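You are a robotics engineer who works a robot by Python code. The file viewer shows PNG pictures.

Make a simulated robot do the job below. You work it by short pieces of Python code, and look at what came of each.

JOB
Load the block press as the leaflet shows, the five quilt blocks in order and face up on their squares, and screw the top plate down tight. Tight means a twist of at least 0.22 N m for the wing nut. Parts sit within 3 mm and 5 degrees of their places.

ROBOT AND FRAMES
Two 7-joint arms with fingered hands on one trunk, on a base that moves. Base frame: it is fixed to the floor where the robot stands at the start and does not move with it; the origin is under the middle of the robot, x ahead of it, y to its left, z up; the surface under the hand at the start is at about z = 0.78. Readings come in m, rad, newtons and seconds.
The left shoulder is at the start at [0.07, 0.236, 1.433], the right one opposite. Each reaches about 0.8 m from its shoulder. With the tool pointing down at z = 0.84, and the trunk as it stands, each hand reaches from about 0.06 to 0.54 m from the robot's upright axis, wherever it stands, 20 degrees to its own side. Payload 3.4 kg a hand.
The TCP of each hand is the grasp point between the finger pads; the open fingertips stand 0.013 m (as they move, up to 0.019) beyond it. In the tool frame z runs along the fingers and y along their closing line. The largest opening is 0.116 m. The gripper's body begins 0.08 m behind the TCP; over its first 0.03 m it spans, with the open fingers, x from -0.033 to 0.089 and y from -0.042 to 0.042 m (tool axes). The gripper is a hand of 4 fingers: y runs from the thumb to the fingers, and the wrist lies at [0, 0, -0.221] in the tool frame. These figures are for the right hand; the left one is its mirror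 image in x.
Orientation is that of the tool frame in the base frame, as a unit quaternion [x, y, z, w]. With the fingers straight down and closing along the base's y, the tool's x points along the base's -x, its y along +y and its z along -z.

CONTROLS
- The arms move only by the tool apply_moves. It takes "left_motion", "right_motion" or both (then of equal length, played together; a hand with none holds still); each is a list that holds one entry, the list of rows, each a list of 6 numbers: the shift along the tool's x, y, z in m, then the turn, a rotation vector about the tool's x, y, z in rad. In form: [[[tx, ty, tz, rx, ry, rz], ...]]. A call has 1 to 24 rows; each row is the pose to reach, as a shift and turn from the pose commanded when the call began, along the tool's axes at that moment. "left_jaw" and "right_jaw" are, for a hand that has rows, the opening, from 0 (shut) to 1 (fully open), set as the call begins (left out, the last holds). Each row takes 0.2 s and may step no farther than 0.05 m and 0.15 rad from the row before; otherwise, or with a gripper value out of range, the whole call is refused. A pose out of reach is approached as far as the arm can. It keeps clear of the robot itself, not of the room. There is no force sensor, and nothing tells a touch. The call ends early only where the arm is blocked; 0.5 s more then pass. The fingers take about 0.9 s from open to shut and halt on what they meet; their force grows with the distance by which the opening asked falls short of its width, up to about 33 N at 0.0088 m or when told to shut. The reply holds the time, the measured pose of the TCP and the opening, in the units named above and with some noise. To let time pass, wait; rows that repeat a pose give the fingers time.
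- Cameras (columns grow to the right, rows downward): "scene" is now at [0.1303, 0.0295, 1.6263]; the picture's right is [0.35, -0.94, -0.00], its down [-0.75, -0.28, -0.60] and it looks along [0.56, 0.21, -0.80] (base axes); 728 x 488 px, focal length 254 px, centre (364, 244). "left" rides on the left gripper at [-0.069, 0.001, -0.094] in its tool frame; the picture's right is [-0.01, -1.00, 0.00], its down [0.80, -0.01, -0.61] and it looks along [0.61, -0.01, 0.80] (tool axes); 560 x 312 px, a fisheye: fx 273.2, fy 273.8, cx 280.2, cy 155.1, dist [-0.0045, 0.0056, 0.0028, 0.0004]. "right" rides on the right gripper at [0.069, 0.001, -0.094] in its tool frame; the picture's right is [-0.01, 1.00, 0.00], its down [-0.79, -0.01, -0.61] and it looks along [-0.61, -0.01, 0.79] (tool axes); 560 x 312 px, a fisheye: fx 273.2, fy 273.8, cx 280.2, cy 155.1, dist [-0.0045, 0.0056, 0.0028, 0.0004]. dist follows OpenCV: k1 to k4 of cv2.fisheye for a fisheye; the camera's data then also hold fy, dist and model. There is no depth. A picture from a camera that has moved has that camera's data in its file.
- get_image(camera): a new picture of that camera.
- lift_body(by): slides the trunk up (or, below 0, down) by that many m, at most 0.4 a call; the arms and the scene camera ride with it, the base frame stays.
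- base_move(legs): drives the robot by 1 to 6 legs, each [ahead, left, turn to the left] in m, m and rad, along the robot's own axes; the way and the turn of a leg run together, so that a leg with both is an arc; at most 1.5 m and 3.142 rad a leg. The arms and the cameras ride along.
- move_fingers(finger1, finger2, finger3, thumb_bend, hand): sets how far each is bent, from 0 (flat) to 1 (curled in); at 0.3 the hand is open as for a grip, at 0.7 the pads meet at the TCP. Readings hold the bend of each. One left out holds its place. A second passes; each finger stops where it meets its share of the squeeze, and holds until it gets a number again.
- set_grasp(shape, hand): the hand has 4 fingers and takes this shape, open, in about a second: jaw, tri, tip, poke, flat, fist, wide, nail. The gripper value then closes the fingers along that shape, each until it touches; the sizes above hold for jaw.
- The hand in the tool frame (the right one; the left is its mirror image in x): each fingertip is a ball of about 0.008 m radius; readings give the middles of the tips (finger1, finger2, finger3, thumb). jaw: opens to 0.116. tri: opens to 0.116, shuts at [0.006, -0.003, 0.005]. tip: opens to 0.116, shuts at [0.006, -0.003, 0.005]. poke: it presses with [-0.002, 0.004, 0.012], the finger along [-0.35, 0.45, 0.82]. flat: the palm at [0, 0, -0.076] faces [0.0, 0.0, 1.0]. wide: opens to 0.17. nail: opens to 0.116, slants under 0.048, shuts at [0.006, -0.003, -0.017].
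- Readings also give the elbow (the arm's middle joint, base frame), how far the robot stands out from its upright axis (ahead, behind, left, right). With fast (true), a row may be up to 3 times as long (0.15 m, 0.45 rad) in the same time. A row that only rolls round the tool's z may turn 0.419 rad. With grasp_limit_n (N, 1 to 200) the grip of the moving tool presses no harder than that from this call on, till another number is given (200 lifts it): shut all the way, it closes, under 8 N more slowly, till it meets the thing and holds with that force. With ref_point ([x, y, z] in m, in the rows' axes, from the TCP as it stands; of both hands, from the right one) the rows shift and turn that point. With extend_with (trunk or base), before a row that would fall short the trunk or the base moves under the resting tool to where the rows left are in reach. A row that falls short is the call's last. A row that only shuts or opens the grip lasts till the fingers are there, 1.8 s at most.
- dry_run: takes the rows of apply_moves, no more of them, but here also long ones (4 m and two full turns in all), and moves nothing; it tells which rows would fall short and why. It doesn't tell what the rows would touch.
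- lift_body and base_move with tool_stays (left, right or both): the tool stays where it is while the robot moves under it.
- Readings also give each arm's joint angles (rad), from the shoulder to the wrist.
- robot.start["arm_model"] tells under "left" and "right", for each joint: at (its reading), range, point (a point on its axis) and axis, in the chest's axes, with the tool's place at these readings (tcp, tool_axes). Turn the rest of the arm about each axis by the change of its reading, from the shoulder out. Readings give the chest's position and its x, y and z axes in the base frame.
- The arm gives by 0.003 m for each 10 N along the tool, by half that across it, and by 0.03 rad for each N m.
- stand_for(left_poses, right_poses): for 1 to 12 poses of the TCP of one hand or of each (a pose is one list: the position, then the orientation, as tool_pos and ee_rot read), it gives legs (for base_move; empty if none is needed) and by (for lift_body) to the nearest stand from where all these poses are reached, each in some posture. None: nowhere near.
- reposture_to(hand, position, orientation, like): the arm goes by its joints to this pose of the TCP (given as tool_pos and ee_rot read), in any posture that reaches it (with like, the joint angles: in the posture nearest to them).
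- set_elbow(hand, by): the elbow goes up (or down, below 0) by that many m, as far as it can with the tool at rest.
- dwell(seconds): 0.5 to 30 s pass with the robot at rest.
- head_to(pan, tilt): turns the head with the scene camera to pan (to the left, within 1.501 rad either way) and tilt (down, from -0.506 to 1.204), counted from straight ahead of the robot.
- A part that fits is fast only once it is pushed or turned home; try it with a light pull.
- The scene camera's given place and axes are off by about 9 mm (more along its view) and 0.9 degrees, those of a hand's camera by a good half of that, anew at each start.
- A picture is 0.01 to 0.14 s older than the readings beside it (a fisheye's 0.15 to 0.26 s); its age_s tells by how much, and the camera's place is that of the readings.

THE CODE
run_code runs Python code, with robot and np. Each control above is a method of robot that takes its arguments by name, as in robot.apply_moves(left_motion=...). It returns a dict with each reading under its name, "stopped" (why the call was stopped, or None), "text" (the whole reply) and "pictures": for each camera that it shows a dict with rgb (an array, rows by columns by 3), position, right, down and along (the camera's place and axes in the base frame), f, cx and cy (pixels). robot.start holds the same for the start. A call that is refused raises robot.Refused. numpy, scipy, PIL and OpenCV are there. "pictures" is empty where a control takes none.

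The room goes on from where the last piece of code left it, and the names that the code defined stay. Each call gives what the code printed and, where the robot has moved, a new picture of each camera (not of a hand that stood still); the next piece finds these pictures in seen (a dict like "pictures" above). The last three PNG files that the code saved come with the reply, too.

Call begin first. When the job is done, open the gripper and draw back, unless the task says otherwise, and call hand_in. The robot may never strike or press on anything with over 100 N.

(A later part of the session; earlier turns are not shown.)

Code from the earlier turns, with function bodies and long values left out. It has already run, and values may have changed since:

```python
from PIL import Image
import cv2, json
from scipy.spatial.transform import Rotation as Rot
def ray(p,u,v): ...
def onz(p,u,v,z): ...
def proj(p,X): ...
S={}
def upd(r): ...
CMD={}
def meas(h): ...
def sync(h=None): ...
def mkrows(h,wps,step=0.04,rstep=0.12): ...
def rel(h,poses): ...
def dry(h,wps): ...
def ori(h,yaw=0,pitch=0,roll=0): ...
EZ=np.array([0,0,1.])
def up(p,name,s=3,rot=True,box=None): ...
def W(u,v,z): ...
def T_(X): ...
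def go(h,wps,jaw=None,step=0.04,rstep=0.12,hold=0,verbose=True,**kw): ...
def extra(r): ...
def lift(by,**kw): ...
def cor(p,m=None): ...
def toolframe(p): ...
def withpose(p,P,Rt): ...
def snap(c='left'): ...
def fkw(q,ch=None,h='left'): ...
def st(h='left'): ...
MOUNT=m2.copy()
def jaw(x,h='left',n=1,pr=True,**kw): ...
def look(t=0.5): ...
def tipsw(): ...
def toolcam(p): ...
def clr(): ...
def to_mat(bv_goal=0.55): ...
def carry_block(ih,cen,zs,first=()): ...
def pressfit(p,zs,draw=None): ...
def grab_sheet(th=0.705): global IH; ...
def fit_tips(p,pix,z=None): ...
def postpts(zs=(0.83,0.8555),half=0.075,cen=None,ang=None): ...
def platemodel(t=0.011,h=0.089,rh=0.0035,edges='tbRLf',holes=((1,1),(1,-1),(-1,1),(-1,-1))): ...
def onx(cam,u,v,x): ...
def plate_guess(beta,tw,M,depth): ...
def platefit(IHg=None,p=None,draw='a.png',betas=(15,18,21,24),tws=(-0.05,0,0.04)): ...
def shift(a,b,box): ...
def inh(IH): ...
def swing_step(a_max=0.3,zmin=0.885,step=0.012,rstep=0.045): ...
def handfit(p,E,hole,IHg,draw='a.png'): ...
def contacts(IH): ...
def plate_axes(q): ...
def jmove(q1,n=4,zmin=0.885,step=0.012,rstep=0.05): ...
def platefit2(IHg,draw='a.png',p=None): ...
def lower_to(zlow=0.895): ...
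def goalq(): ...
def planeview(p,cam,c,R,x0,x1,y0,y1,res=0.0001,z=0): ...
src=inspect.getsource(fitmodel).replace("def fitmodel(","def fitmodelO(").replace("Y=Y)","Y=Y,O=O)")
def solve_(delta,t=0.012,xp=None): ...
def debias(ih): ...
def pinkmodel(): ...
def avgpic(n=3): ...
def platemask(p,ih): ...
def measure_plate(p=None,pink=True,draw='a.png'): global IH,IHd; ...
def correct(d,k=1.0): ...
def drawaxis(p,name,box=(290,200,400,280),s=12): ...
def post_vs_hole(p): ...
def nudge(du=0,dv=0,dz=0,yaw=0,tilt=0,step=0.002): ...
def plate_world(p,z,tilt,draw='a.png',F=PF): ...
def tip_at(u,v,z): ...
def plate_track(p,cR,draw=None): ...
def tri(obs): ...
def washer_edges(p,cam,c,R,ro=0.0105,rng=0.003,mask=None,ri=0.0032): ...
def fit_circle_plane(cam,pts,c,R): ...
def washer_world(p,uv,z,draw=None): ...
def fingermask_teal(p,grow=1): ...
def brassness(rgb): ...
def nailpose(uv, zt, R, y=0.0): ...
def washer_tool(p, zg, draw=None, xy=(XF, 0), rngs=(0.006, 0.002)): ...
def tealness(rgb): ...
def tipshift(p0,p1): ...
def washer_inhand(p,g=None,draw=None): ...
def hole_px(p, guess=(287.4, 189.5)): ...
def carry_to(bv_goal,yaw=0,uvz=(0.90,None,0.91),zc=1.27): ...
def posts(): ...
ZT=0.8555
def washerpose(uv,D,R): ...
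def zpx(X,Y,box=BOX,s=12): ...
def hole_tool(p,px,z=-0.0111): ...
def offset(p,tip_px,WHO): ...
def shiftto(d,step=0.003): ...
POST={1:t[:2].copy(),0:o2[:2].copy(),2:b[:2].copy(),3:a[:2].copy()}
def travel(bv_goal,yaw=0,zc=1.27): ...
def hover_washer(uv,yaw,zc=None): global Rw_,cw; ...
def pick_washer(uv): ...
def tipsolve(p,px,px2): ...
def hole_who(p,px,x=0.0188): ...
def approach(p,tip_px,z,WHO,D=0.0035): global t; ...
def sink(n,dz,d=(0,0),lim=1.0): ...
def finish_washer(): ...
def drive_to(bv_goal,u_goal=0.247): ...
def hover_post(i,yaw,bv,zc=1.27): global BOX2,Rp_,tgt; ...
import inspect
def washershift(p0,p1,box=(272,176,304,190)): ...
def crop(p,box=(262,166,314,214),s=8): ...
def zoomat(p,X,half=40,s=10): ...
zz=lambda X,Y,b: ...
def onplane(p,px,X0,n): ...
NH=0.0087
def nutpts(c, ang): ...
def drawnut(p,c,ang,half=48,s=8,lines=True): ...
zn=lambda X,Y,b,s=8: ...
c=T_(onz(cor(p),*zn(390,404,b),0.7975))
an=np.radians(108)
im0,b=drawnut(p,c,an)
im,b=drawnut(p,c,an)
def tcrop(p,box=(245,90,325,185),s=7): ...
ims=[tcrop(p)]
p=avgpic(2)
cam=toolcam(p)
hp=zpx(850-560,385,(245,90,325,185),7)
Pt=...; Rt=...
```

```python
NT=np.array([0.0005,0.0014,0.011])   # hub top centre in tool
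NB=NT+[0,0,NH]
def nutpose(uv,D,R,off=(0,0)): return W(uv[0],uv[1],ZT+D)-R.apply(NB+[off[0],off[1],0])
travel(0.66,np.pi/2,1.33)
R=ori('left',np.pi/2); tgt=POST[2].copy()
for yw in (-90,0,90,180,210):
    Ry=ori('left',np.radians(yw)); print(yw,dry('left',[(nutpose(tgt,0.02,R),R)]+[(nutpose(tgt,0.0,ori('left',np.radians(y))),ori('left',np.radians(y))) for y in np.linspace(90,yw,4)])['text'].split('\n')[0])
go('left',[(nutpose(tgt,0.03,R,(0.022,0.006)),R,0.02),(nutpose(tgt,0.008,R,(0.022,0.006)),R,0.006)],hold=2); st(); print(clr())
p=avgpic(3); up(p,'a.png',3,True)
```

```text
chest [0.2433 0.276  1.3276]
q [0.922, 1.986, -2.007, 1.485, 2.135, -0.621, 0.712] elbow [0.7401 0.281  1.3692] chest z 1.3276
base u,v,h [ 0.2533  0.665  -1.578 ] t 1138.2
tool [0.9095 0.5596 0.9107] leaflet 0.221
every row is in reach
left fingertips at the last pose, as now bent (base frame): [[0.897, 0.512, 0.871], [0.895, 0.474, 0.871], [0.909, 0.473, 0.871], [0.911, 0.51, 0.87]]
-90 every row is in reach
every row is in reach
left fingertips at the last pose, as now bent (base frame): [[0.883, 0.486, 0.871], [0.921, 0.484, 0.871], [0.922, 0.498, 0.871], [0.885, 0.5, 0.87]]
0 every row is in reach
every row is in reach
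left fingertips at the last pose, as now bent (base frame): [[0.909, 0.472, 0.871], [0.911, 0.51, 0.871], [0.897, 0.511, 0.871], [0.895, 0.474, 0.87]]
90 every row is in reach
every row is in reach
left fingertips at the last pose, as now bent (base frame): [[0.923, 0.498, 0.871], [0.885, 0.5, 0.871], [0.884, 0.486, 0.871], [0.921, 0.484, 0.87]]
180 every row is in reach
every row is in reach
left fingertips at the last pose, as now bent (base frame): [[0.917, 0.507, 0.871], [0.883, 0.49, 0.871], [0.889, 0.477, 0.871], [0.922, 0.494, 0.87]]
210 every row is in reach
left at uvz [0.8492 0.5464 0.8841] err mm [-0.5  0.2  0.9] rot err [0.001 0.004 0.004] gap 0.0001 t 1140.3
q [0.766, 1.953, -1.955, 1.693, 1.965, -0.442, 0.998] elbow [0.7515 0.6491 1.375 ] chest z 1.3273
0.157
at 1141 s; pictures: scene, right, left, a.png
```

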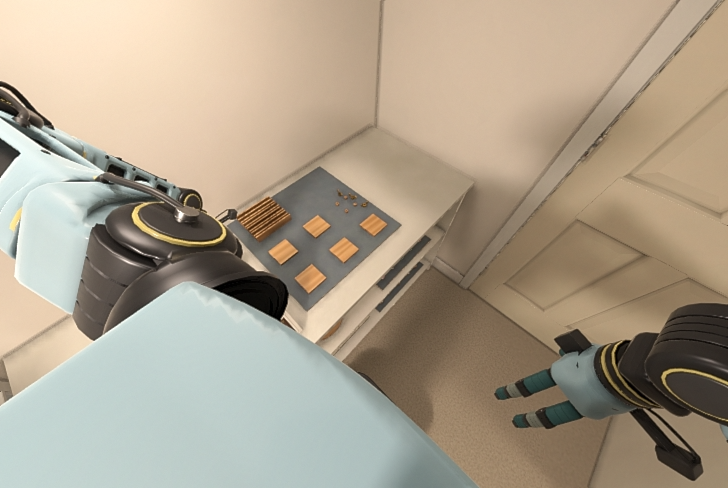

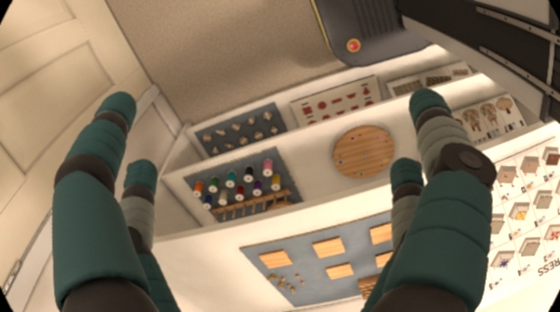

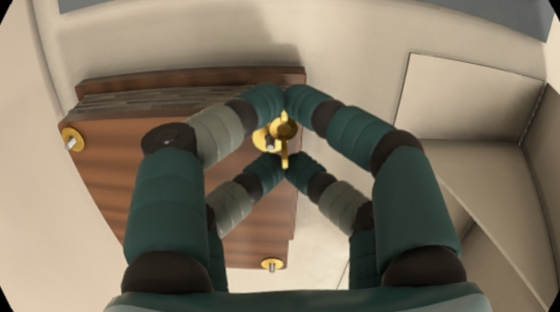

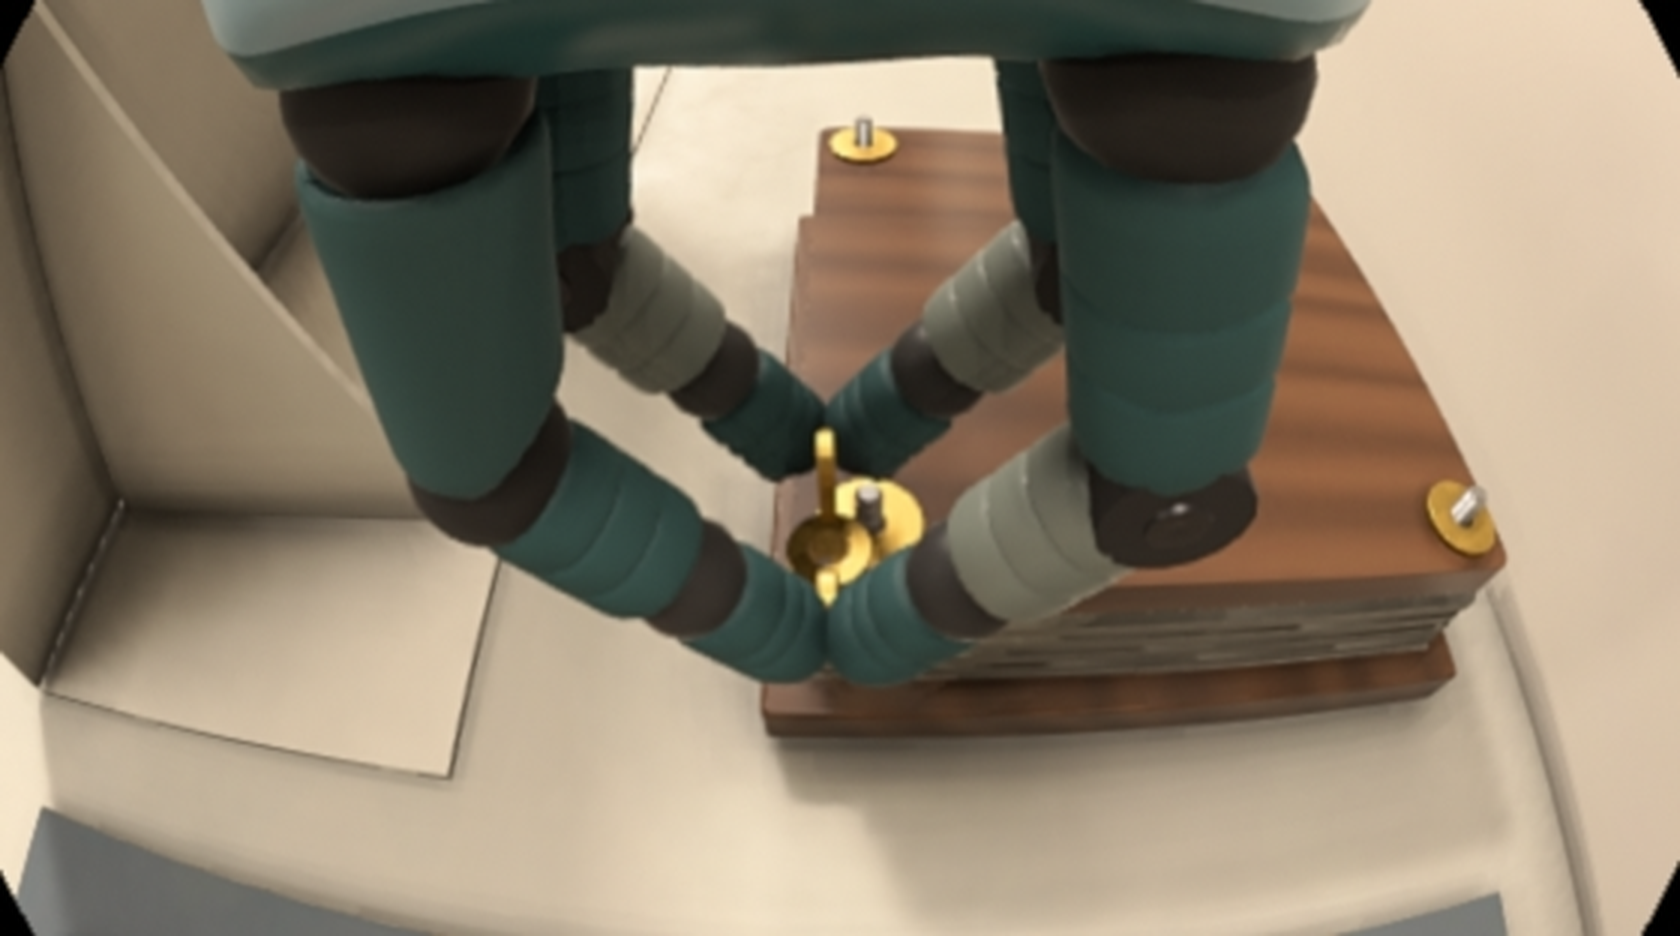

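```python
def tipzoom(p,ids=(0,1,2,3),L=None,half=14,s=16,name='a.png'):
    ims=[];bs={}
    for i in ids:
        X=W(*POST[i],ZT) if L is None else L[i]
        px=proj(cor(p),[X])[0]; b=(int(round(px[0]))-half,int(round(px[1]))-half,int(round(px[0]))+half,int(round(px[1]))+half)
        if b[0]<0 or b[1]<0 or b[2]>560 or b[3]>312: continue
        im=cv2.resize(p['rgb'][b[1]:b[3],b[0]:b[2]],None,fx=s,fy=s,interpolation=cv2.INTER_CUBIC).copy()
        q=(px-b[:2]+0.5)*s; cv2.circle(im,(int(q[0]),int(q[1])),2,(255,0,0),-1)
        bs[i]=(b,len(ims)*2*half*s,s); ims.append(im[::-1,::-1])
    Image.fromarray(np.hstack(ims)).save(name); print('tiles',list(bs)); return bs
def tpx(bs,i,X,Y): b,o,s=bs[i]; return np.array(zpx(X-o,Y,b,s))
pA=p; bsA=tipzoom(pA,(2,1,3))
Image.fromarray(tcrop(p)).save('b.png')
```

```text
tiles [2, 1, 3]
at 1141 s; pictures: a.png, b.png
```

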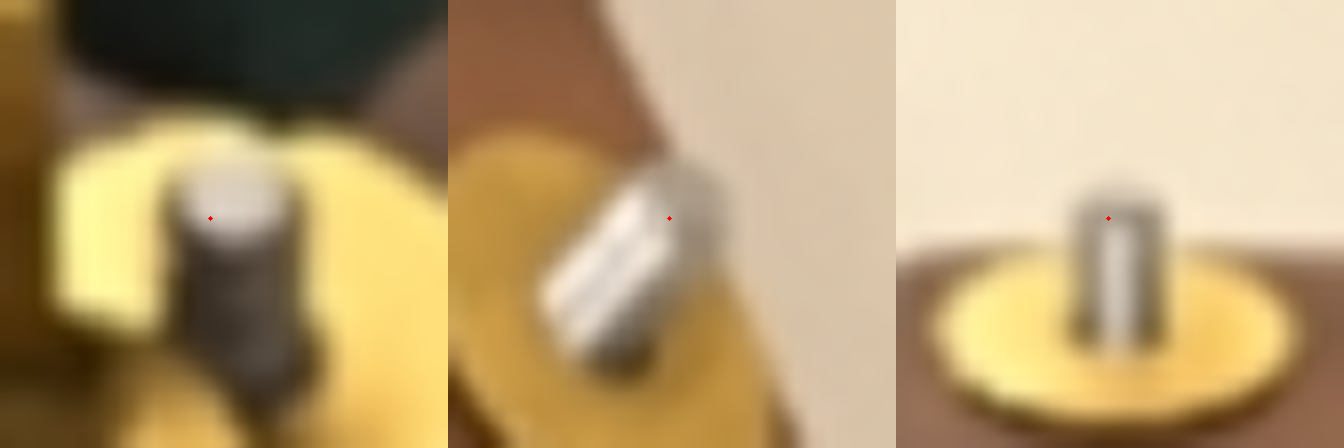

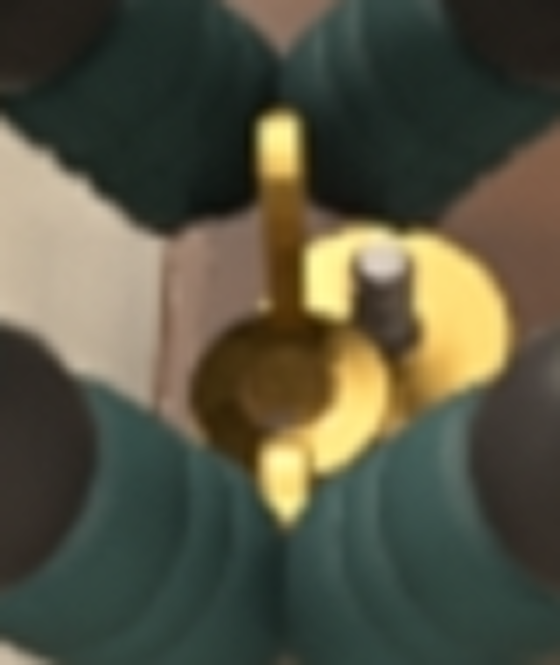

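```python
from scipy.optimize import least_squares
SQ={0:(1,1),1:(1,-1),2:(-1,-1),3:(-1,1)}
def solve_square(p,obs,pr=True):
    cam=cor(p); c0=np.mean([POST[i] for i in POST],0)
    def pts(x):
        Rq=Rot.from_rotvec(W(x[4],x[5],x[3])); return {i:W(*x[:3])+Rq.apply(W(0.075*SQ[i][0],0.075*SQ[i][1],0)) for i in SQ}
    def f(x):
        L=pts(x); r=[(proj(cam,[L[i]])[0]-obs[i])/0.25 for i in obs]
        return np.r_[np.concatenate(r),x[4:6]/0.004,(x[2]-ZT)/0.003]
    s=least_squares(f,[c0[0],c0[1],ZT,0,0,0]); L=pts(s.x)
    if pr: print('square',np.round(s.x,4),'res',np.round(s.fun,1))
    # make landmarks exactly consistent with this picture
    for i in obs: L[i]=onz(cam,*obs[i],L[i][2])
    return L
obsA={2:tpx(bsA,2,232,197),1:tpx(bsA,1,683,203),3:tpx(bsA,3,1120,202)}
L=solve_square(pA,obsA); print({i:T_(L[i]) for i in L})
cam=toolcam(pA); NT=onz(cam,*zpx(289,388,(245,90,325,185),7),0.011); NB=NT+[0,0.0003,NH]; print(NT)
P,Rt=toolframe(pA); d=L[2]+0.004*EZ-(P+Rt@NB); print('move',T_(d))
go('left',[(CMD['left'][0]+d+0.003*EZ,None,0.005),(CMD['left'][0]+d,None,0.003)],hold=2)
pB=avgpic(3); bsB=tipzoom(pB,(1,3),L); Image.fromarray(tcrop(pB)).save('b.png')
```

```text
square [ 0.9334  0.6439  0.8559 -0.0074  0.002   0.0015] res [ 0.1  0.1 -0.1  0.1 -0.  -0.2  0.5  0.4  0.1]
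{0: array([1.009 , 0.7183, 0.8559]), 1: array([1.0078, 0.5683, 0.8556]), 2: array([0.8579, 0.5694, 0.8559]), 3: array([0.859 , 0.7195, 0.8562])}
[0.0003 0.0014 0.011 ]
move [ 0.0068  0.0234 -0.0046]
left at uvz [0.8554 0.57   0.8786] err mm [-1.1  0.4 -0. ] rot err [0.001 0.004 0.001] gap 0.0001 t 1142.6
tiles [1, 3]
at 1143 s; pictures: scene, left, a.png, b.png
```

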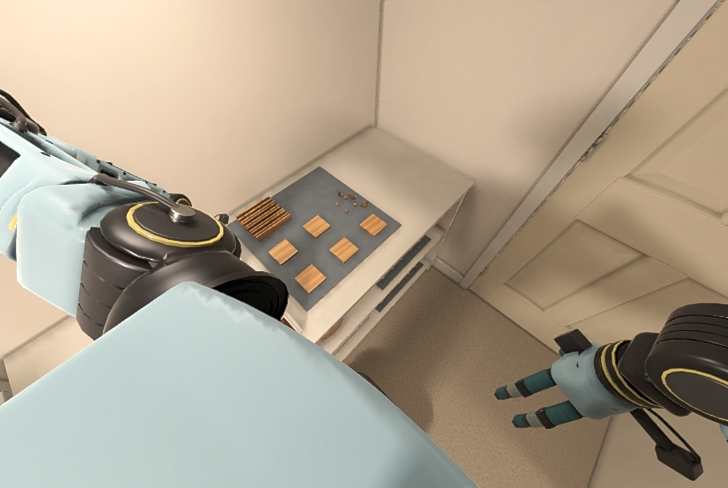

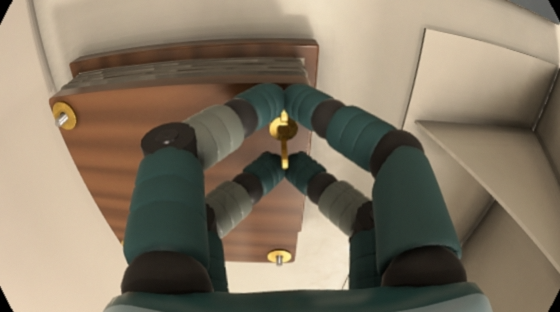

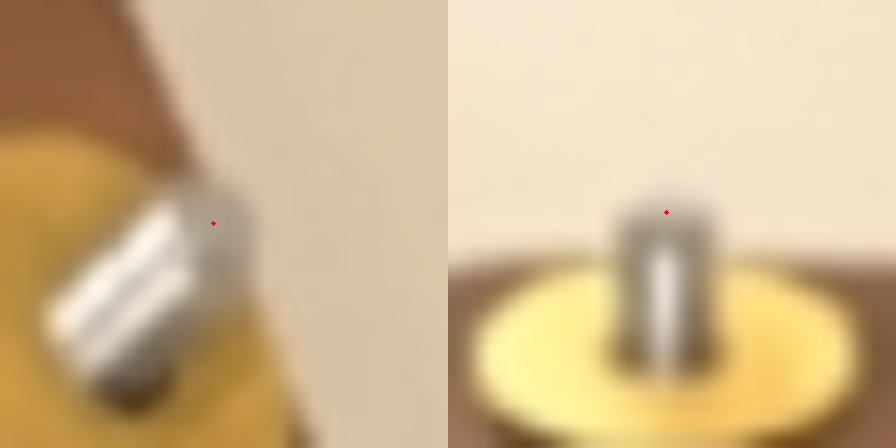

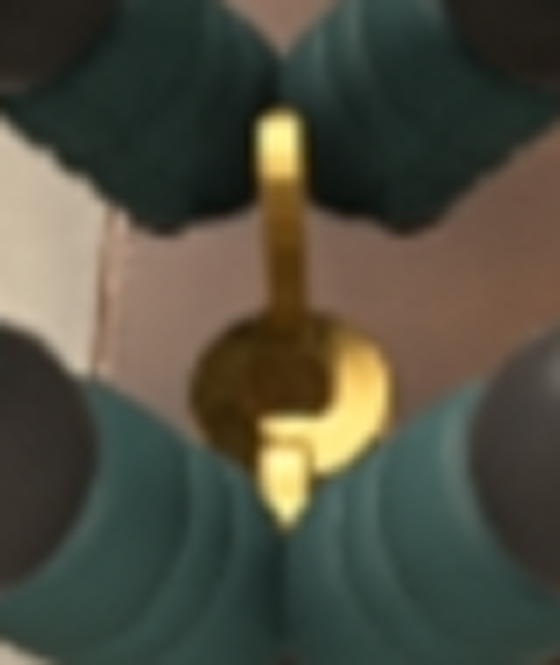

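```python
def refine(p,obs,L):
    P0,R0=toolframe(p)
    def pose(x): return P0+x[:3],Rot.from_rotvec(x[3:]).as_matrix()@R0
    def f(x):
        P,Rt=pose(x); cam=cor(withpose(p,P,Rt))
        return np.r_[np.concatenate([(proj(cam,[L[i]])[0]-obs[i])/0.15 for i in obs]),x[:3]/0.0012,x[3:]/0.0025]
    s=least_squares(f,np.zeros(6)); return pose(s.x)
def gray(p): return cv2.cvtColor(p['rgb'],cv2.COLOR_RGB2GRAY).astype(np.float32)
def trackpt(p0,p1,q0,guess=None,half=7):
    g0,g1=gray(p0),gray(p1); q1=np.array(q0 if guess is None else guess,float)
    T=cv2.getRectSubPix(g0,(2*half+1,2*half+1),tuple(map(float,q0))); T=(T-T.mean())/T.std()
    def f(q):
        I=cv2.getRectSubPix(g1,(2*half+1,2*half+1),(float(q[0]),float(q[1]))); return ((I-I.mean())/I.std()-T).ravel()
    best=min(((np.sum(f(q1+[a,b])**2),a,b) for a in range(-3,4) for b in range(-3,4)))
    s=least_squares(f,q1+best[1:],diff_step=None,x_scale=1,jac=lambda q:np.stack([(f(q+[.25,0])-f(q-[.25,0]))/.5,(f(q+[0,.25])-f(q-[0,.25]))/.5],1))
    return s.x
def nutoff(p,ref,i):
    p0,obs0=ref; obs={k:trackpt(p0,p,obs0[k],proj(cor(p),[L[k]])[0]) for k in obs0}
    P,Rt=refine(p,obs,L); return T_(P+Rt@NB-L[i])
NBOX=(245,90,325,185)
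def nutshift(p0,p1): return np.round(trackpt(p0,p1,(284.6,164.5),half=5)-(284.6,164.5),2),np.round(trackpt(p0,p1,(283.8,116.5),half=5)-(283.8,116.5),2)
refB=(pB,{1:tpx(bsB,1,212,224),3:tpx(bsB,3,665,217)})
o=nutoff(pB,refB,2); print(o*1e3)
ims=[]
for k in range(4):
    shiftto([-o[0]*0.7,-o[1]*0.7,-0.0011]); p=avgpic(2); o=nutoff(p,refB,2); P,Rt=toolframe(p)
    print('vis',np.round(o*1e3,2),'cmd',np.round(T_(CMD['left'][0]+CMD['left'][1].apply(NB)-L[2])*1e3,2),nutshift(pB,p)); ims.append(tcrop(p,(260,100,310,180),7))
Image.fromarray(np.hstack(ims)).save('a.png')
```

```text
[ 0.0248 -0.1518  3.5898]
vis [ 0.48 -0.4   2.29] cmd [0.22 0.59 1.96] (array([-0., -0.]), array([-0.,  0.]))
vis [0.06 0.23 1.45] cmd [-0.12  0.87  0.86] (array([ 0.  , -0.01]), array([-0., -0.]))
vis [0.3  0.06 0.79] cmd [-0.16  0.71 -0.24] (array([ 0.  , -0.01]), array([ 0.01, -0.18]))
vis [ 0.37  0.29 -0.69] cmd [-0.37  0.66 -1.34] (array([0.  , 0.01]), array([ 0.01, -0.29]))
at 1148 s; pictures: scene, left, a.png
```

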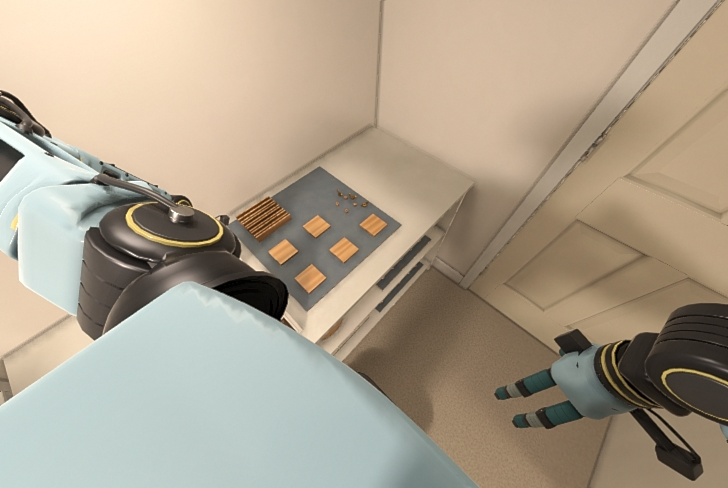

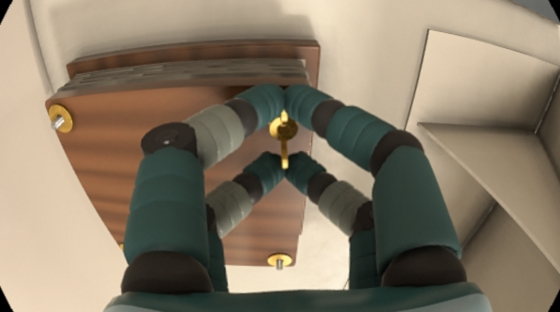

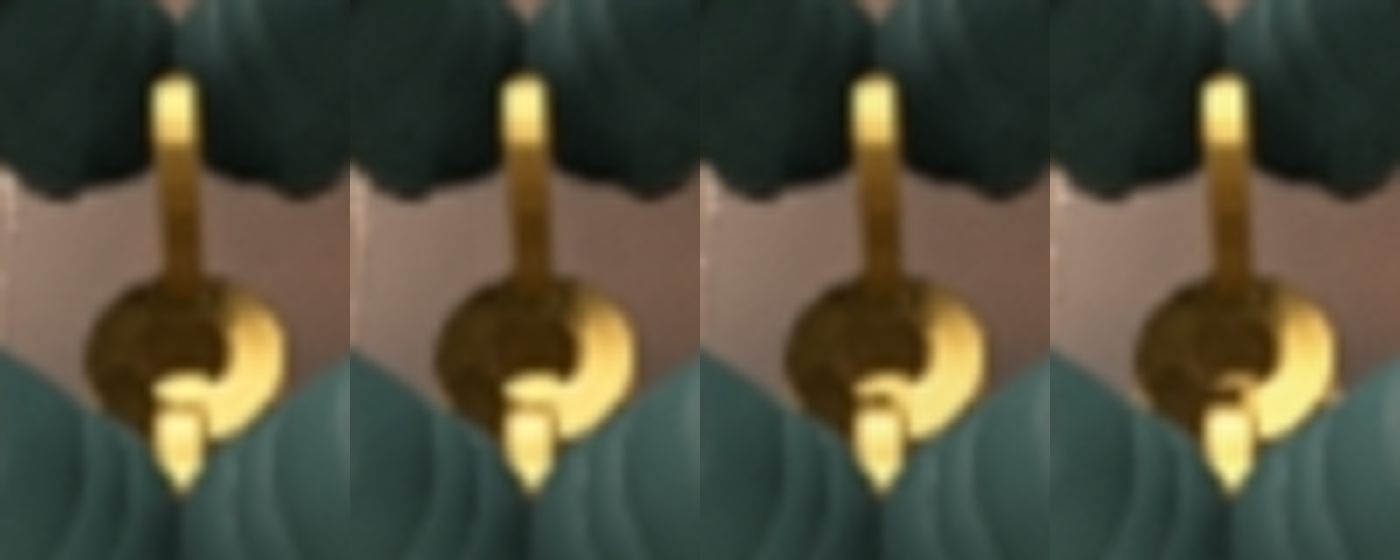

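```python
def nutshift(p0,p1): return np.round(trackpt(p0,p1,(284.6,164.5),half=5)-(284.6,164.5),2),np.round(trackpt(p0,p1,(283.8,112.5),half=4)-(283.8,112.5),2)
def nsink(n,dz,i,ref,gain=0.5):
    global o,p
    ims=[]
    for k in range(n):
        shiftto([-o[0]*gain,-o[1]*gain,-dz]); p=avgpic(2); o=nutoff(p,ref,i); c=T_(CMD['left'][0]+CMD['left'][1].apply(NB)-L[i]); ns=nutshift(ref[0],p)
        print('vis',np.round(o*1e3,2),'cmd',np.round(c*1e3,2),*ns); ims.append(tcrop(p,(260,100,310,180),7))
        if o[2]-c[2]>0.002 or np.abs(ns).max()>1.5: print('contact'); break
    Image.fromarray(np.hstack(ims)).save('a.png')
nsink(4,0.001,2,refB)
```

```text
vis [-0.16 -0.39 -1.67] cmd [-0.55  0.52 -2.34] [ 0. -0.] [-0.   -0.02]
vis [-0.27  0.17 -2.72] cmd [-0.47  0.71 -3.34] [-0.    0.01] [-0.04 -0.03]
vis [ 0.29  0.04 -3.65] cmd [-0.33  0.62 -4.34] [-0.32 -0.16] [-0.26  0.1 ]
vis [ 0.35  0.12 -3.77] cmd [-0.48  0.61 -5.34] [-0.22  0.12] [-0.08  0.23]
at 1152 s; pictures: scene, left, a.png
```

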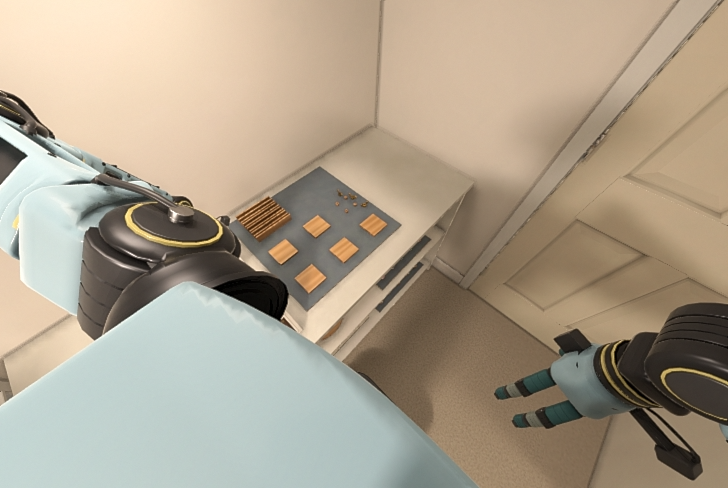

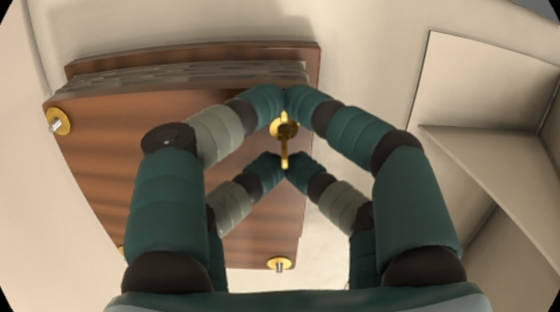

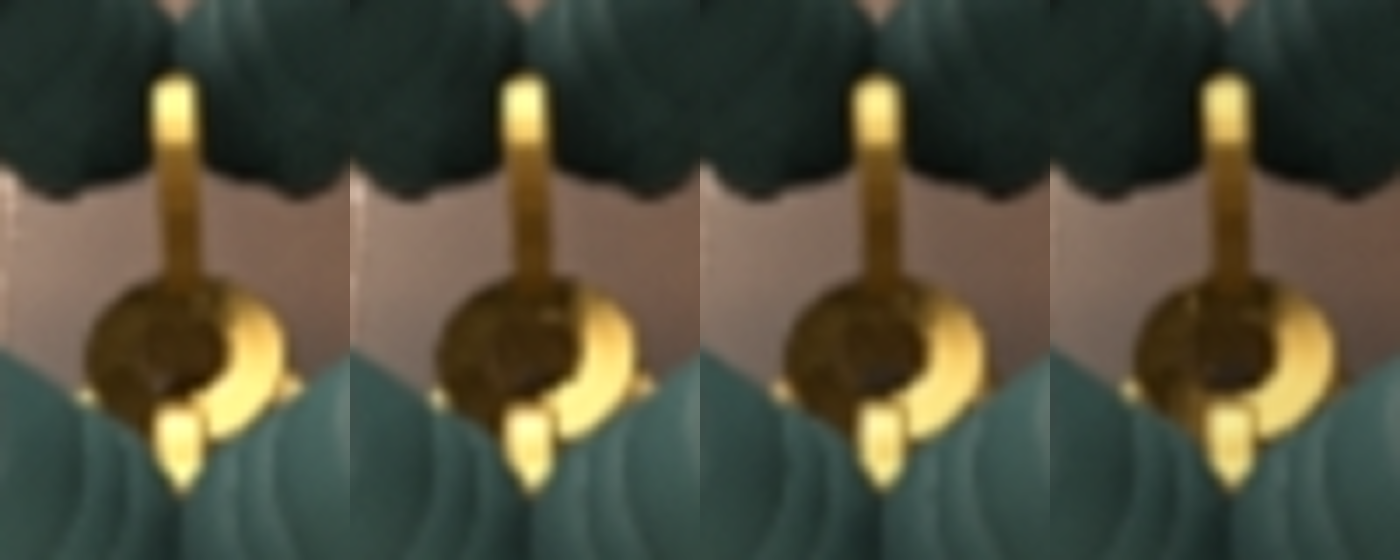

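```python
def yaw_now(): 
    x=T_(CMD['left'][1].apply([1,0,0])); return np.degrees(np.arctan2(x[1],x[0]))
def roll(deg,dz=0.0,ref=None,rstep=0.14,hold=1,**kw):
    ref=NT*[1,1,0] if ref is None else np.array(ref); P0,R0=CMD['left']; C=P0+R0.apply(ref); n=max(1,int(np.ceil(abs(np.radians(deg))/rstep)))
    wps=[]
    for k in range(1,n+1):
        R=Rot.from_rotvec([0,0,np.radians(deg)*k/n])*R0; wps.append((C-R.apply(ref)+[0,0,dz*k/n],R))
    return go('left',wps,rstep=rstep*1.02,hold=hold,verbose=False,**kw)
def state(i):
    P,R=meas('left'); print('yaw',round(yaw_now(),1),'meas',np.round(T_(P+R.apply(NB)-L[i])*1e3,1),'cmd',np.round(T_(CMD['left'][0]+CMD['left'][1].apply(NB)-L[i])*1e3,1),'rot',np.round(T_((R*CMD['left'][1].inv()).as_rotvec()),4),'q',S['left_joint angles'][4:],'tips y',[round(x[1]*1e3,1) for x in S['left_fingertips']])
ims=[]
for k in range(3):
    roll(-60,-0.00015); p=avgpic(2); state(2); print(nutshift(pB,p)); ims.append(tcrop(p,(260,100,310,180),7))
Image.fromarray(np.hstack(ims)).save('a.png'); print(clr())
```

```text
yaw 30.0 meas [-0.9  1.  -4.9] cmd [-0.6  0.3 -5.5] rot [ 0.0063 -0.0001 -0.0034] q [1.923, -0.456, -0.11] tips y [9.3, 8.2, -4.9, -4.6]
(array([-0.7 ,  0.29]), array([-1.16, -0.15]))
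yaw -30.0 meas [-0.4 -0.4 -4.4] cmd [-0.9  0.3 -5.6] rot [ 0.0004  0.002  -0.0032] q [1.817, -0.531, -1.124] tips y [9.3, 8.2, -5.9, -4.6]
(array([-0.64, -3.33]), array([-1.47, -0.87]))
yaw -90.0 meas [-1.8 -0.4 -5.5] cmd [-1.1  0.6 -5.8] rot [ 0.0042  0.0016 -0.0036] q [1.754, -0.579, -2.152] tips y [9.3, 6.7, -5.9, -5.2]
(array([ 0.02, -3.26]), array([-0.15, -1.58]))
0.16
at 1160 s; pictures: scene, left, a.png
```

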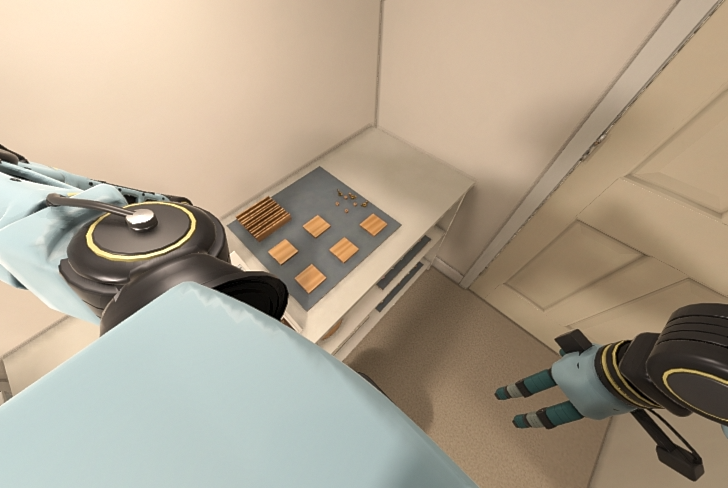

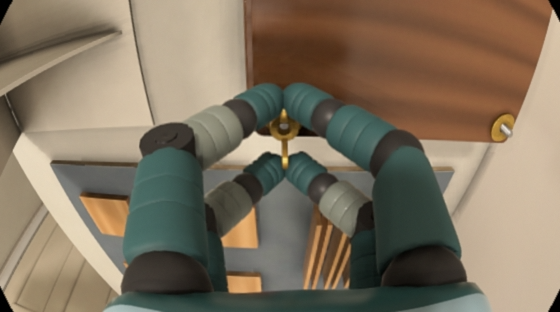

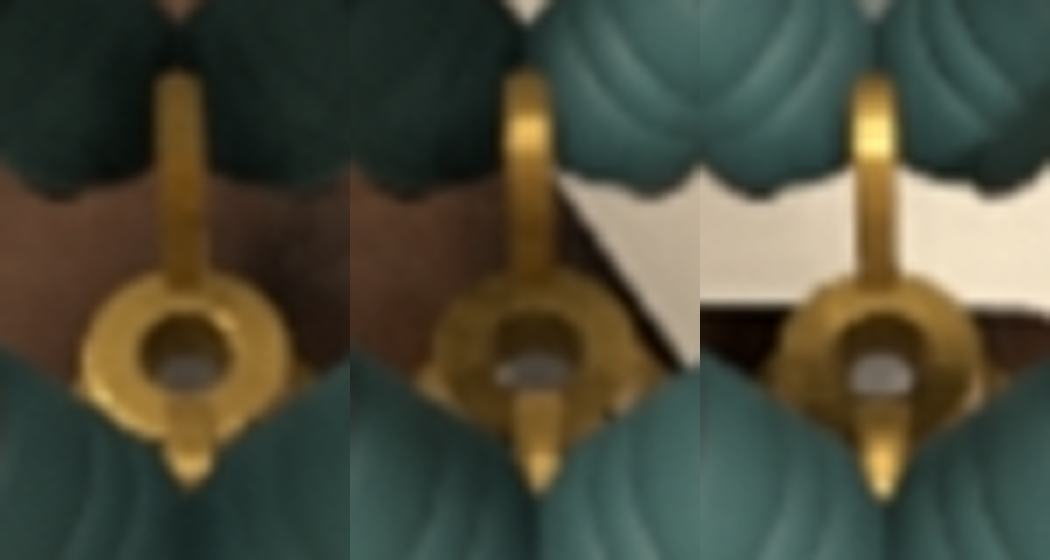

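```python
jaw(0.28,n=3)
p1=avgpic(2)
roll(180,0.0008,rstep=0.14); p2=avgpic(3); state(2)
OB=(255,95,315,185)
Image.fromarray(np.hstack([tcrop(p1,OB,9),tcrop(p2,OB,9)])).save('a.png')
print(nutoff(p2,refB,2)*1e3)
```

```text
jaw 0.28 bend [0.59, 0.59, 0.59, 0.59] gap 0.0322 [[-0.0194, 0.0241, 0.0042], [0.0191, 0.0236, 0.0042], [0.0183, -0.0236, 0.0042], [-0.0187, -0.0238, 0.0051]] t 1161.4
yaw 90.0 meas [-2.1  0.3 -5. ] cmd [-0.5  0.6 -5. ] rot [0.0014 0.0015 0.0007] q [2.084, -0.387, 0.859] tips y [24.1, 23.6, -23.6, -23.8]
[-0.2069 -0.1479 -3.742 ]
at 1168 s; pictures: scene, left, a.png
```

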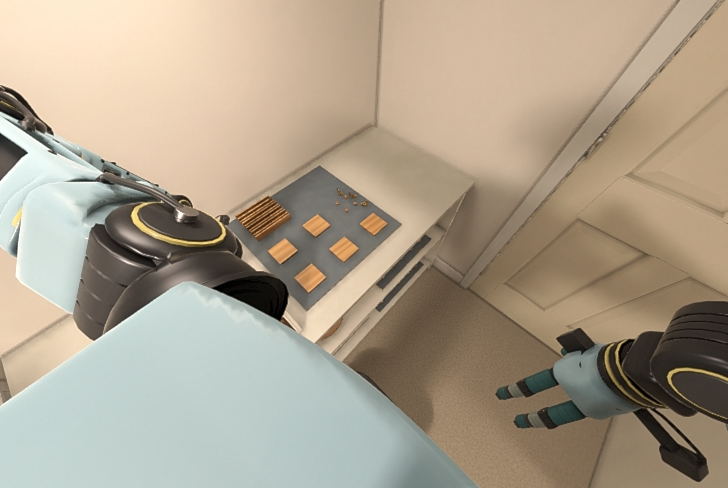

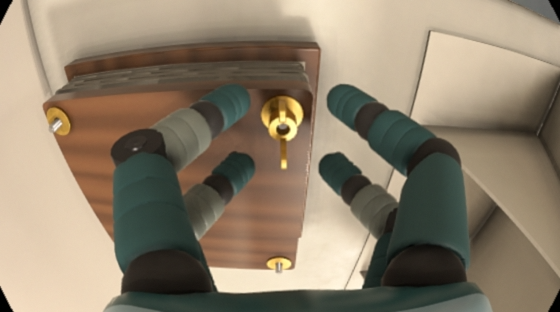

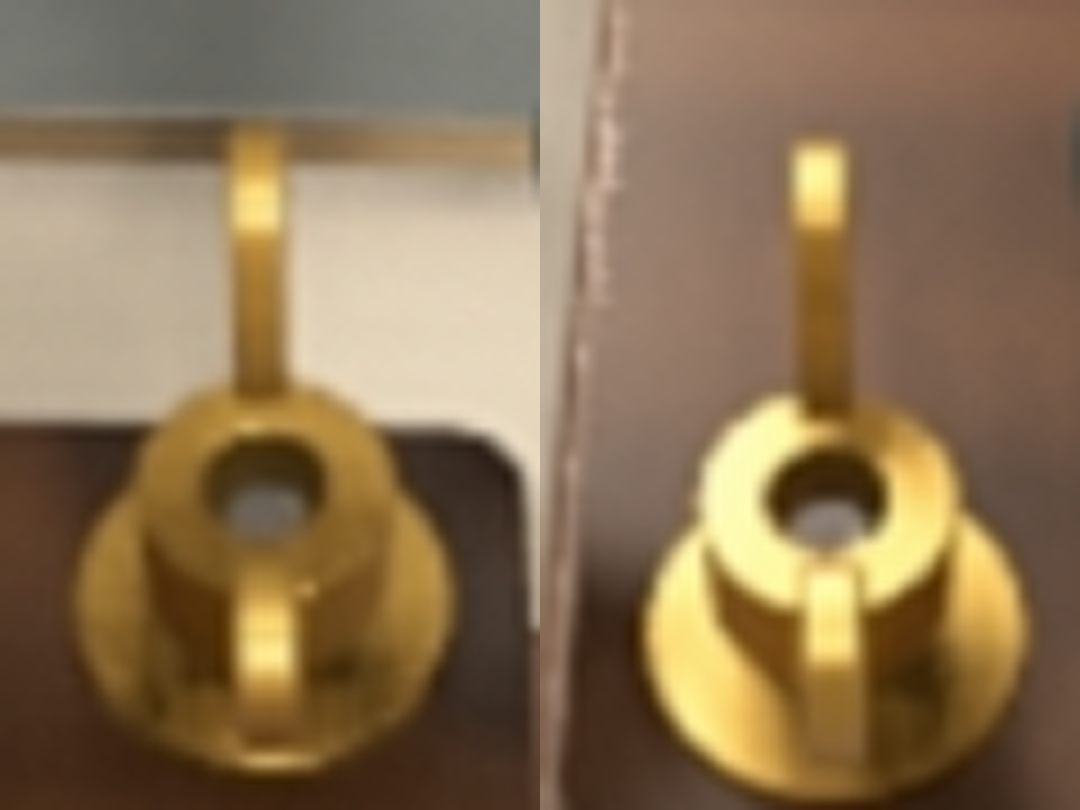

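```python
def proll(deg,dz=0.0,rstep=0.28,hold=1,**kw):
    # pure roll about the tool's z (deg>0: anticlockwise seen from above), optional descent
    P0,R0=CMD['left']; n=max(1,int(np.ceil(abs(np.radians(deg))/rstep)))
    rows=[[0,0,-dz*k/n,0,0,-np.radians(deg)*k/n] for k in range(1,n+1)]
    rows+=[rows[-1]]*hold
    r=upd(robot.apply_moves(left_motion=[rows],**kw))
    CMD['left']=(P0+R0.apply([0,0,-dz]),R0*Rot.from_rotvec([0,0,-np.radians(deg)]))
    if extra(r) or r['stopped']: print('NOTE',r['stopped'],extra(r))
    return r
def wingtop(p,col=284.2,r0=150,r1=185):
    # far wing's upper end in the picture (row), by brassness
    b=brassness(p['rgb']); c=b[r0:r1,int(col)-6:int(col)+8]; k=int(np.argmax(c[2:8].mean(0))); prof=c[:,max(k-1,0):k+2].mean(1)
    bg=np.median(prof[-5:]); fg=np.median(prof[:8]); th=(bg+fg)/2; j=np.where(prof>th)[0].max()
    w=np.clip(c[j-6:j-2].mean(0)-bg,0,None); cc=(w*np.arange(len(w))).sum()/w.sum()+int(col)-6
    return cc,r0+j+(prof[j]-th)/(prof[j]-prof[j+1])
def gauge(p,ref,i):
    p0,obs0=ref; obs={k:trackpt(p0,p,obs0[k],proj(cor(p),[L[k]])[0]) for k in obs0}
    P,Rt=refine(p,obs,L); cam=cor(withpose(p,P,Rt)); q=wingtop(p); ex=Rt[:,0]
    d=ray(cam,*q); o_=np.array(cam['position']); X=o_+d*((L[i]+0.0163*ex-o_)@ex)/(d@ex)
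    base=X[2]-0.0102-NH-L[i][2]
    return base, Rt.T@(L[i]-P), P[2]-(L[i][2]+base)
print(gauge(pB,refB,2),gauge(p2,refB,2))
go('left',[(CMD['left'][0]+CMD['left'][1].apply([0.0005,0.00085,0.0008]),None,0.003)],hold=1,verbose=False)
p=avgpic(2); print(gauge(p,refB,2))
jaw(0.0,n=1,grasp_limit_n=10); state(2)
try: proll(-180,-0.0005); state(2)
except robot.Refused as e: print('refused',e)
```

```text
(np.float64(0.0029584049654840516), array([0.0004, 0.0016, 0.0233]), np.float64(0.020338022433722958)) (np.float64(-0.0037197464145851677), array([0.0004, 0.0019, 0.016 ]), np.float64(0.019678784247113668))
(np.float64(-0.004029742077841014), array([0.0001, 0.0007, 0.015 ]), np.float64(0.01904567233575727))
jaw 0.0 bend [0.7, 0.7, 0.71, 0.7] gap 0.0001 [[-0.0199, 0.0082, 0.004], [0.0191, 0.008, 0.0037], [0.0189, -0.0069, 0.0044], [-0.019, -0.0059, 0.0036]] t 1171.1
yaw 90.0 meas [-0.   0.3 -5. ] cmd [ 0.4  1.1 -5.8] rot [0.0014 0.0015 0.0007] q [2.091, -0.387, 0.85] tips y [8.2, 8.0, -6.9, -5.9]
yaw -90.0 meas [-0.8 -1.5 -6.4] cmd [-2.9  0.6 -6.3] rot [ 0.0015 -0.0014 -0.0021] q [1.751, -0.567, -2.136] tips y [8.2, 7.1, -6.2, -5.5]
at 1174 s; pictures: scene, left
```

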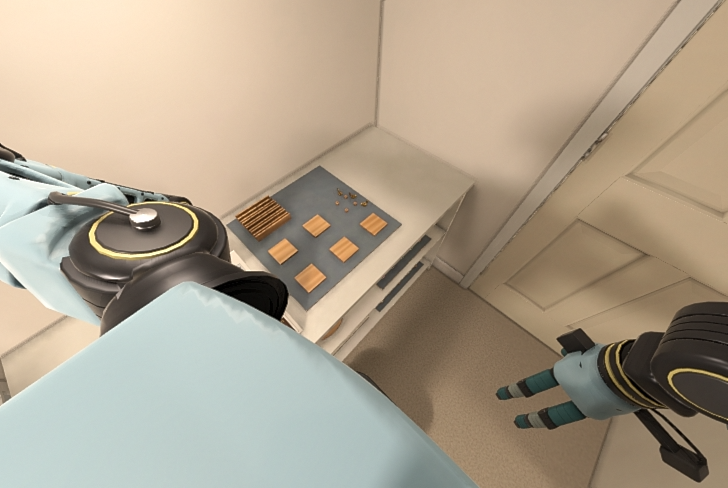

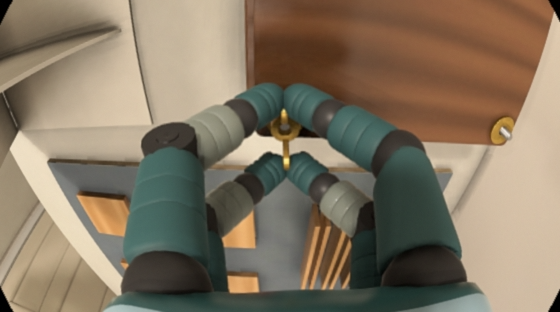

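```python
def back(ref,i,deg=180):
    global p
    jaw(0.28,n=1,pr=False); proll(deg,0,rstep=0.4); p=avgpic(2); g=gauge(p,ref,i)
    print('gauge base %.2f  post in tool %s  tcp over base %.2f  t %.0f'%(g[0]*1e3,np.round(g[1]*1e3,1),g[2]*1e3,S['clock'])); return g
def stroke(g,i,dz=-0.0005,lim=10,deg=180,H=0.0195):
    e=np.array([g[1][0]-0.0000,g[1][1]-0.0005,g[2]-H])
    if np.abs(e).max()>0.0006: go('left',[(CMD['left'][0]+CMD['left'][1].apply(e),None,0.003)],hold=0,verbose=False)
    jaw(0.0,n=1,pr=False,grasp_limit_n=lim); proll(-deg,dz); state(i)
ims=[]
g=back(refB,2); ims.append(tcrop(p,OB,6))
for k in range(3):
    stroke(g,2); g=back(refB,2); ims.append(tcrop(p,OB,6))
Image.fromarray(np.hstack(ims)).save('a.png')
```

```text
gauge base -4.48  post in tool [-0.3  0.9 14.1]  tcp over base 18.59  t 1178
yaw -90.0 meas [-3.3 -2.1 -6.5] cmd [-2.6  0.3 -5.9] rot [ 0.0015 -0.0014 -0.0036] q [1.756, -0.572, -2.143] tips y [7.5, 3.4, -8.3, -6.8]
gauge base -4.53  post in tool [ 0.   0.1 14.9]  tcp over base 19.44  t 1188
yaw -90.0 meas [-2.   0.2 -6.4] cmd [-2.6  0.3 -6.4] rot [ 0.0028  0.0001 -0.0008] q [1.763, -0.571, -2.145] tips y [9.2, 5.1, -8.5, -4.8]
gauge base -5.67  post in tool [-0.1 -0.7 14.1]  tcp over base 19.75  t 1198
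yaw -90.0 meas [-1.4 -0.9 -8.4] cmd [-3.8  0.2 -7.1] rot [-0.0027 -0.003  -0.0064] q [1.751, -0.565, -2.145] tips y [8.8, 5.2, -8.0, -4.3]
gauge base -5.70  post in tool [ 0.2  0.4 14. ]  tcp over base 19.71  t 1208
at 1208 s; pictures: scene, left, a.png
```

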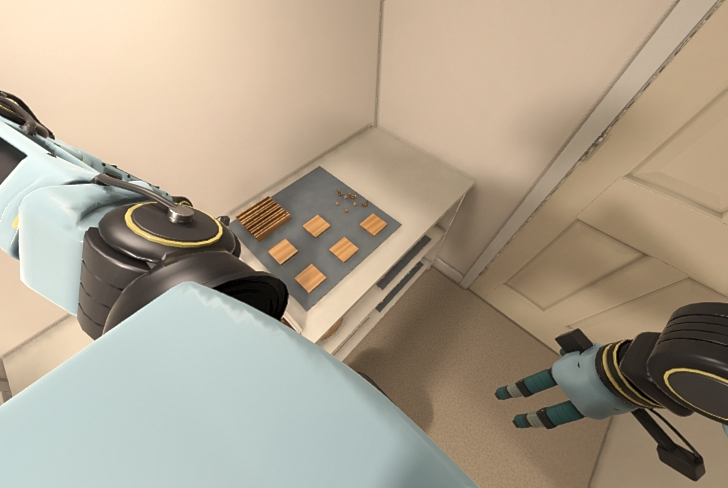

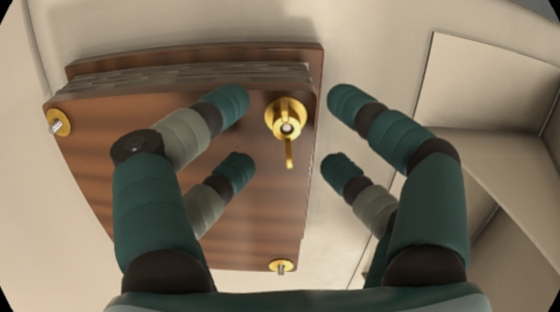

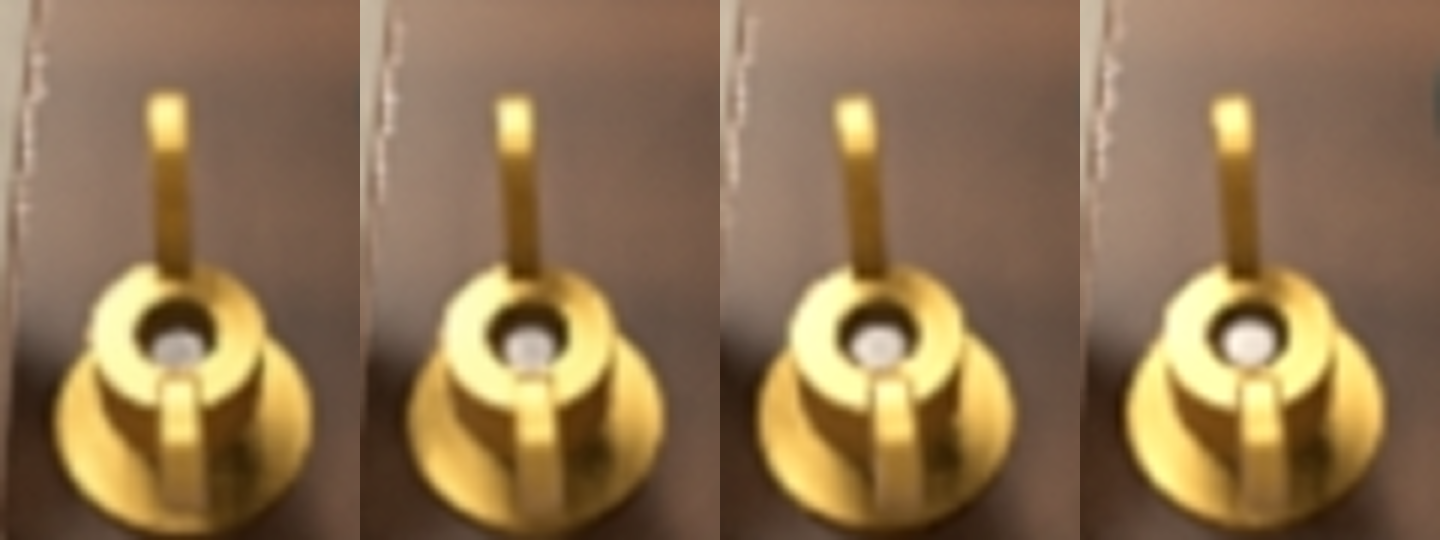

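```python
def twist():
    y=[x[1] for x in S['left_fingertips']]; return np.degrees(((y[0]+y[3])/2-(y[1]+y[2])/2)/0.038), (y[0]-y[3])*1e3,(y[1]-y[2])*1e3
def run_down(n,i,ref,lim=10,maxtw=9):
    global g
    ims=[]
    for k in range(n):
        stroke(g,i,lim=lim); tw=twist(); print('   twist',np.round(tw,1)); g=back(ref,i); ims.append(tcrop(p,OB,4))
        if abs(tw[0])>maxtw or max(tw[1:])>19: print('resistance'); break
    Image.fromarray(np.hstack(ims)).save('a.png')
run_down(7,2,refB)
```

```text
yaw -90.0 meas [-3.4 -1.8 -8.6] cmd [-3.8  0.2 -7.6] rot [0.0026 0.0058 0.0007] q [1.758, -0.579, -2.15] tips y [9.2, 5.1, -8.9, -4.7]
   twist [ 6.3 13.9 14. ]
gauge base -6.29  post in tool [ 0.3  0.3 13. ]  tcp over base 19.33  t 1217
yaw -90.0 meas [-2.3 -0.4 -8.2] cmd [-3.8  0.2 -8.1] rot [-0.0029  0.0027 -0.0021] q [1.74, -0.578, -2.149] tips y [9.0, 4.7, -8.1, -5.5]
   twist [ 5.2 14.5 12.8]
gauge base -6.49  post in tool [ 0.5  0.6 13. ]  tcp over base 19.46  t 1226
yaw -90.0 meas [-2.6 -0.6 -9.1] cmd [-3.8  0.2 -8.6] rot [ 0.0015 -0.0014 -0.0049] q [1.728, -0.567, -2.136] tips y [7.1, 5.7, -7.3, -5.5]
   twist [ 2.4 12.6 13. ]
gauge base -7.06  post in tool [-0.1  0.9 11.5]  tcp over base 18.57  t 1236
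yaw -90.0 meas [ -2.4   0.4 -10. ] cmd [-3.5  0.1 -8.2] rot [ 0.0028  0.0001 -0.0036] q [1.756, -0.569, -2.147] tips y [7.0, 6.4, -7.2, -6.1]
   twist [ 1.3 13.1 13.6]
gauge base -7.58  post in tool [-0.   1.3 11.8]  tcp over base 19.41  t 1247
yaw -90.0 meas [ -2.7  -0.1 -10.5] cmd [-2.7  0.  -8.6] rot [ 0.0029 -0.0027 -0.0021] q [1.728, -0.581, -2.135] tips y [9.5, 6.4, -6.7, -4.1]
   twist [ 4.3 13.6 13.1]
gauge base -8.08  post in tool [ 0.5  0.6 11.9]  tcp over base 20.02  t 1256
yaw -90.0 meas [-3.4  0.4 -9.2] cmd [-2.7  0.  -9.1] rot [ 0.0055  0.0031 -0.0021] q [1.745, -0.586, -2.143] tips y [4.6, -1.0, -8.0, -3.2]
   twist [7.8 7.8 7. ]
code212:14: RuntimeWarning: invalid value encountered in scalar divide
  w=np.clip(c[j-6:j-2].mean(0)-bg,0,None); cc=(w*np.arange(len(w))).sum()/w.sum()+int(col)-6
Traceback (most recent call last):
  File "code214", line 7, in run_down
    stroke(g,i,lim=lim); tw=twist(); print('   twist',np.round(tw,1)); g=back(ref,i); ims.append(tcrop(p,OB,4))
                                                                         ~~~~^^^^^^^
  File "code213", line 3, in back
    jaw(0.28,n=1,pr=False); proll(deg,0,rstep=0.4); p=avgpic(2); g=gauge(p,ref,i)
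                                                                   ~~~~~^^^^^^^^^
  File "code212", line 18, in gauge
    P,Rt=refine(p,obs,L); cam=cor(withpose(p,P,Rt)); q=wingtop(p); ex=Rt[:,0]
                                                       ~~~~~~~^^^
  File "code212", line 15, in wingtop
    return cc,r0+j+(prof[j]-th)/(prof[j]-prof[j+1])
                                         ~~~~^^^^^
IndexError: index 35 is out of bounds for axis 0 with size 35
at 1265 s; pictures: scene
```

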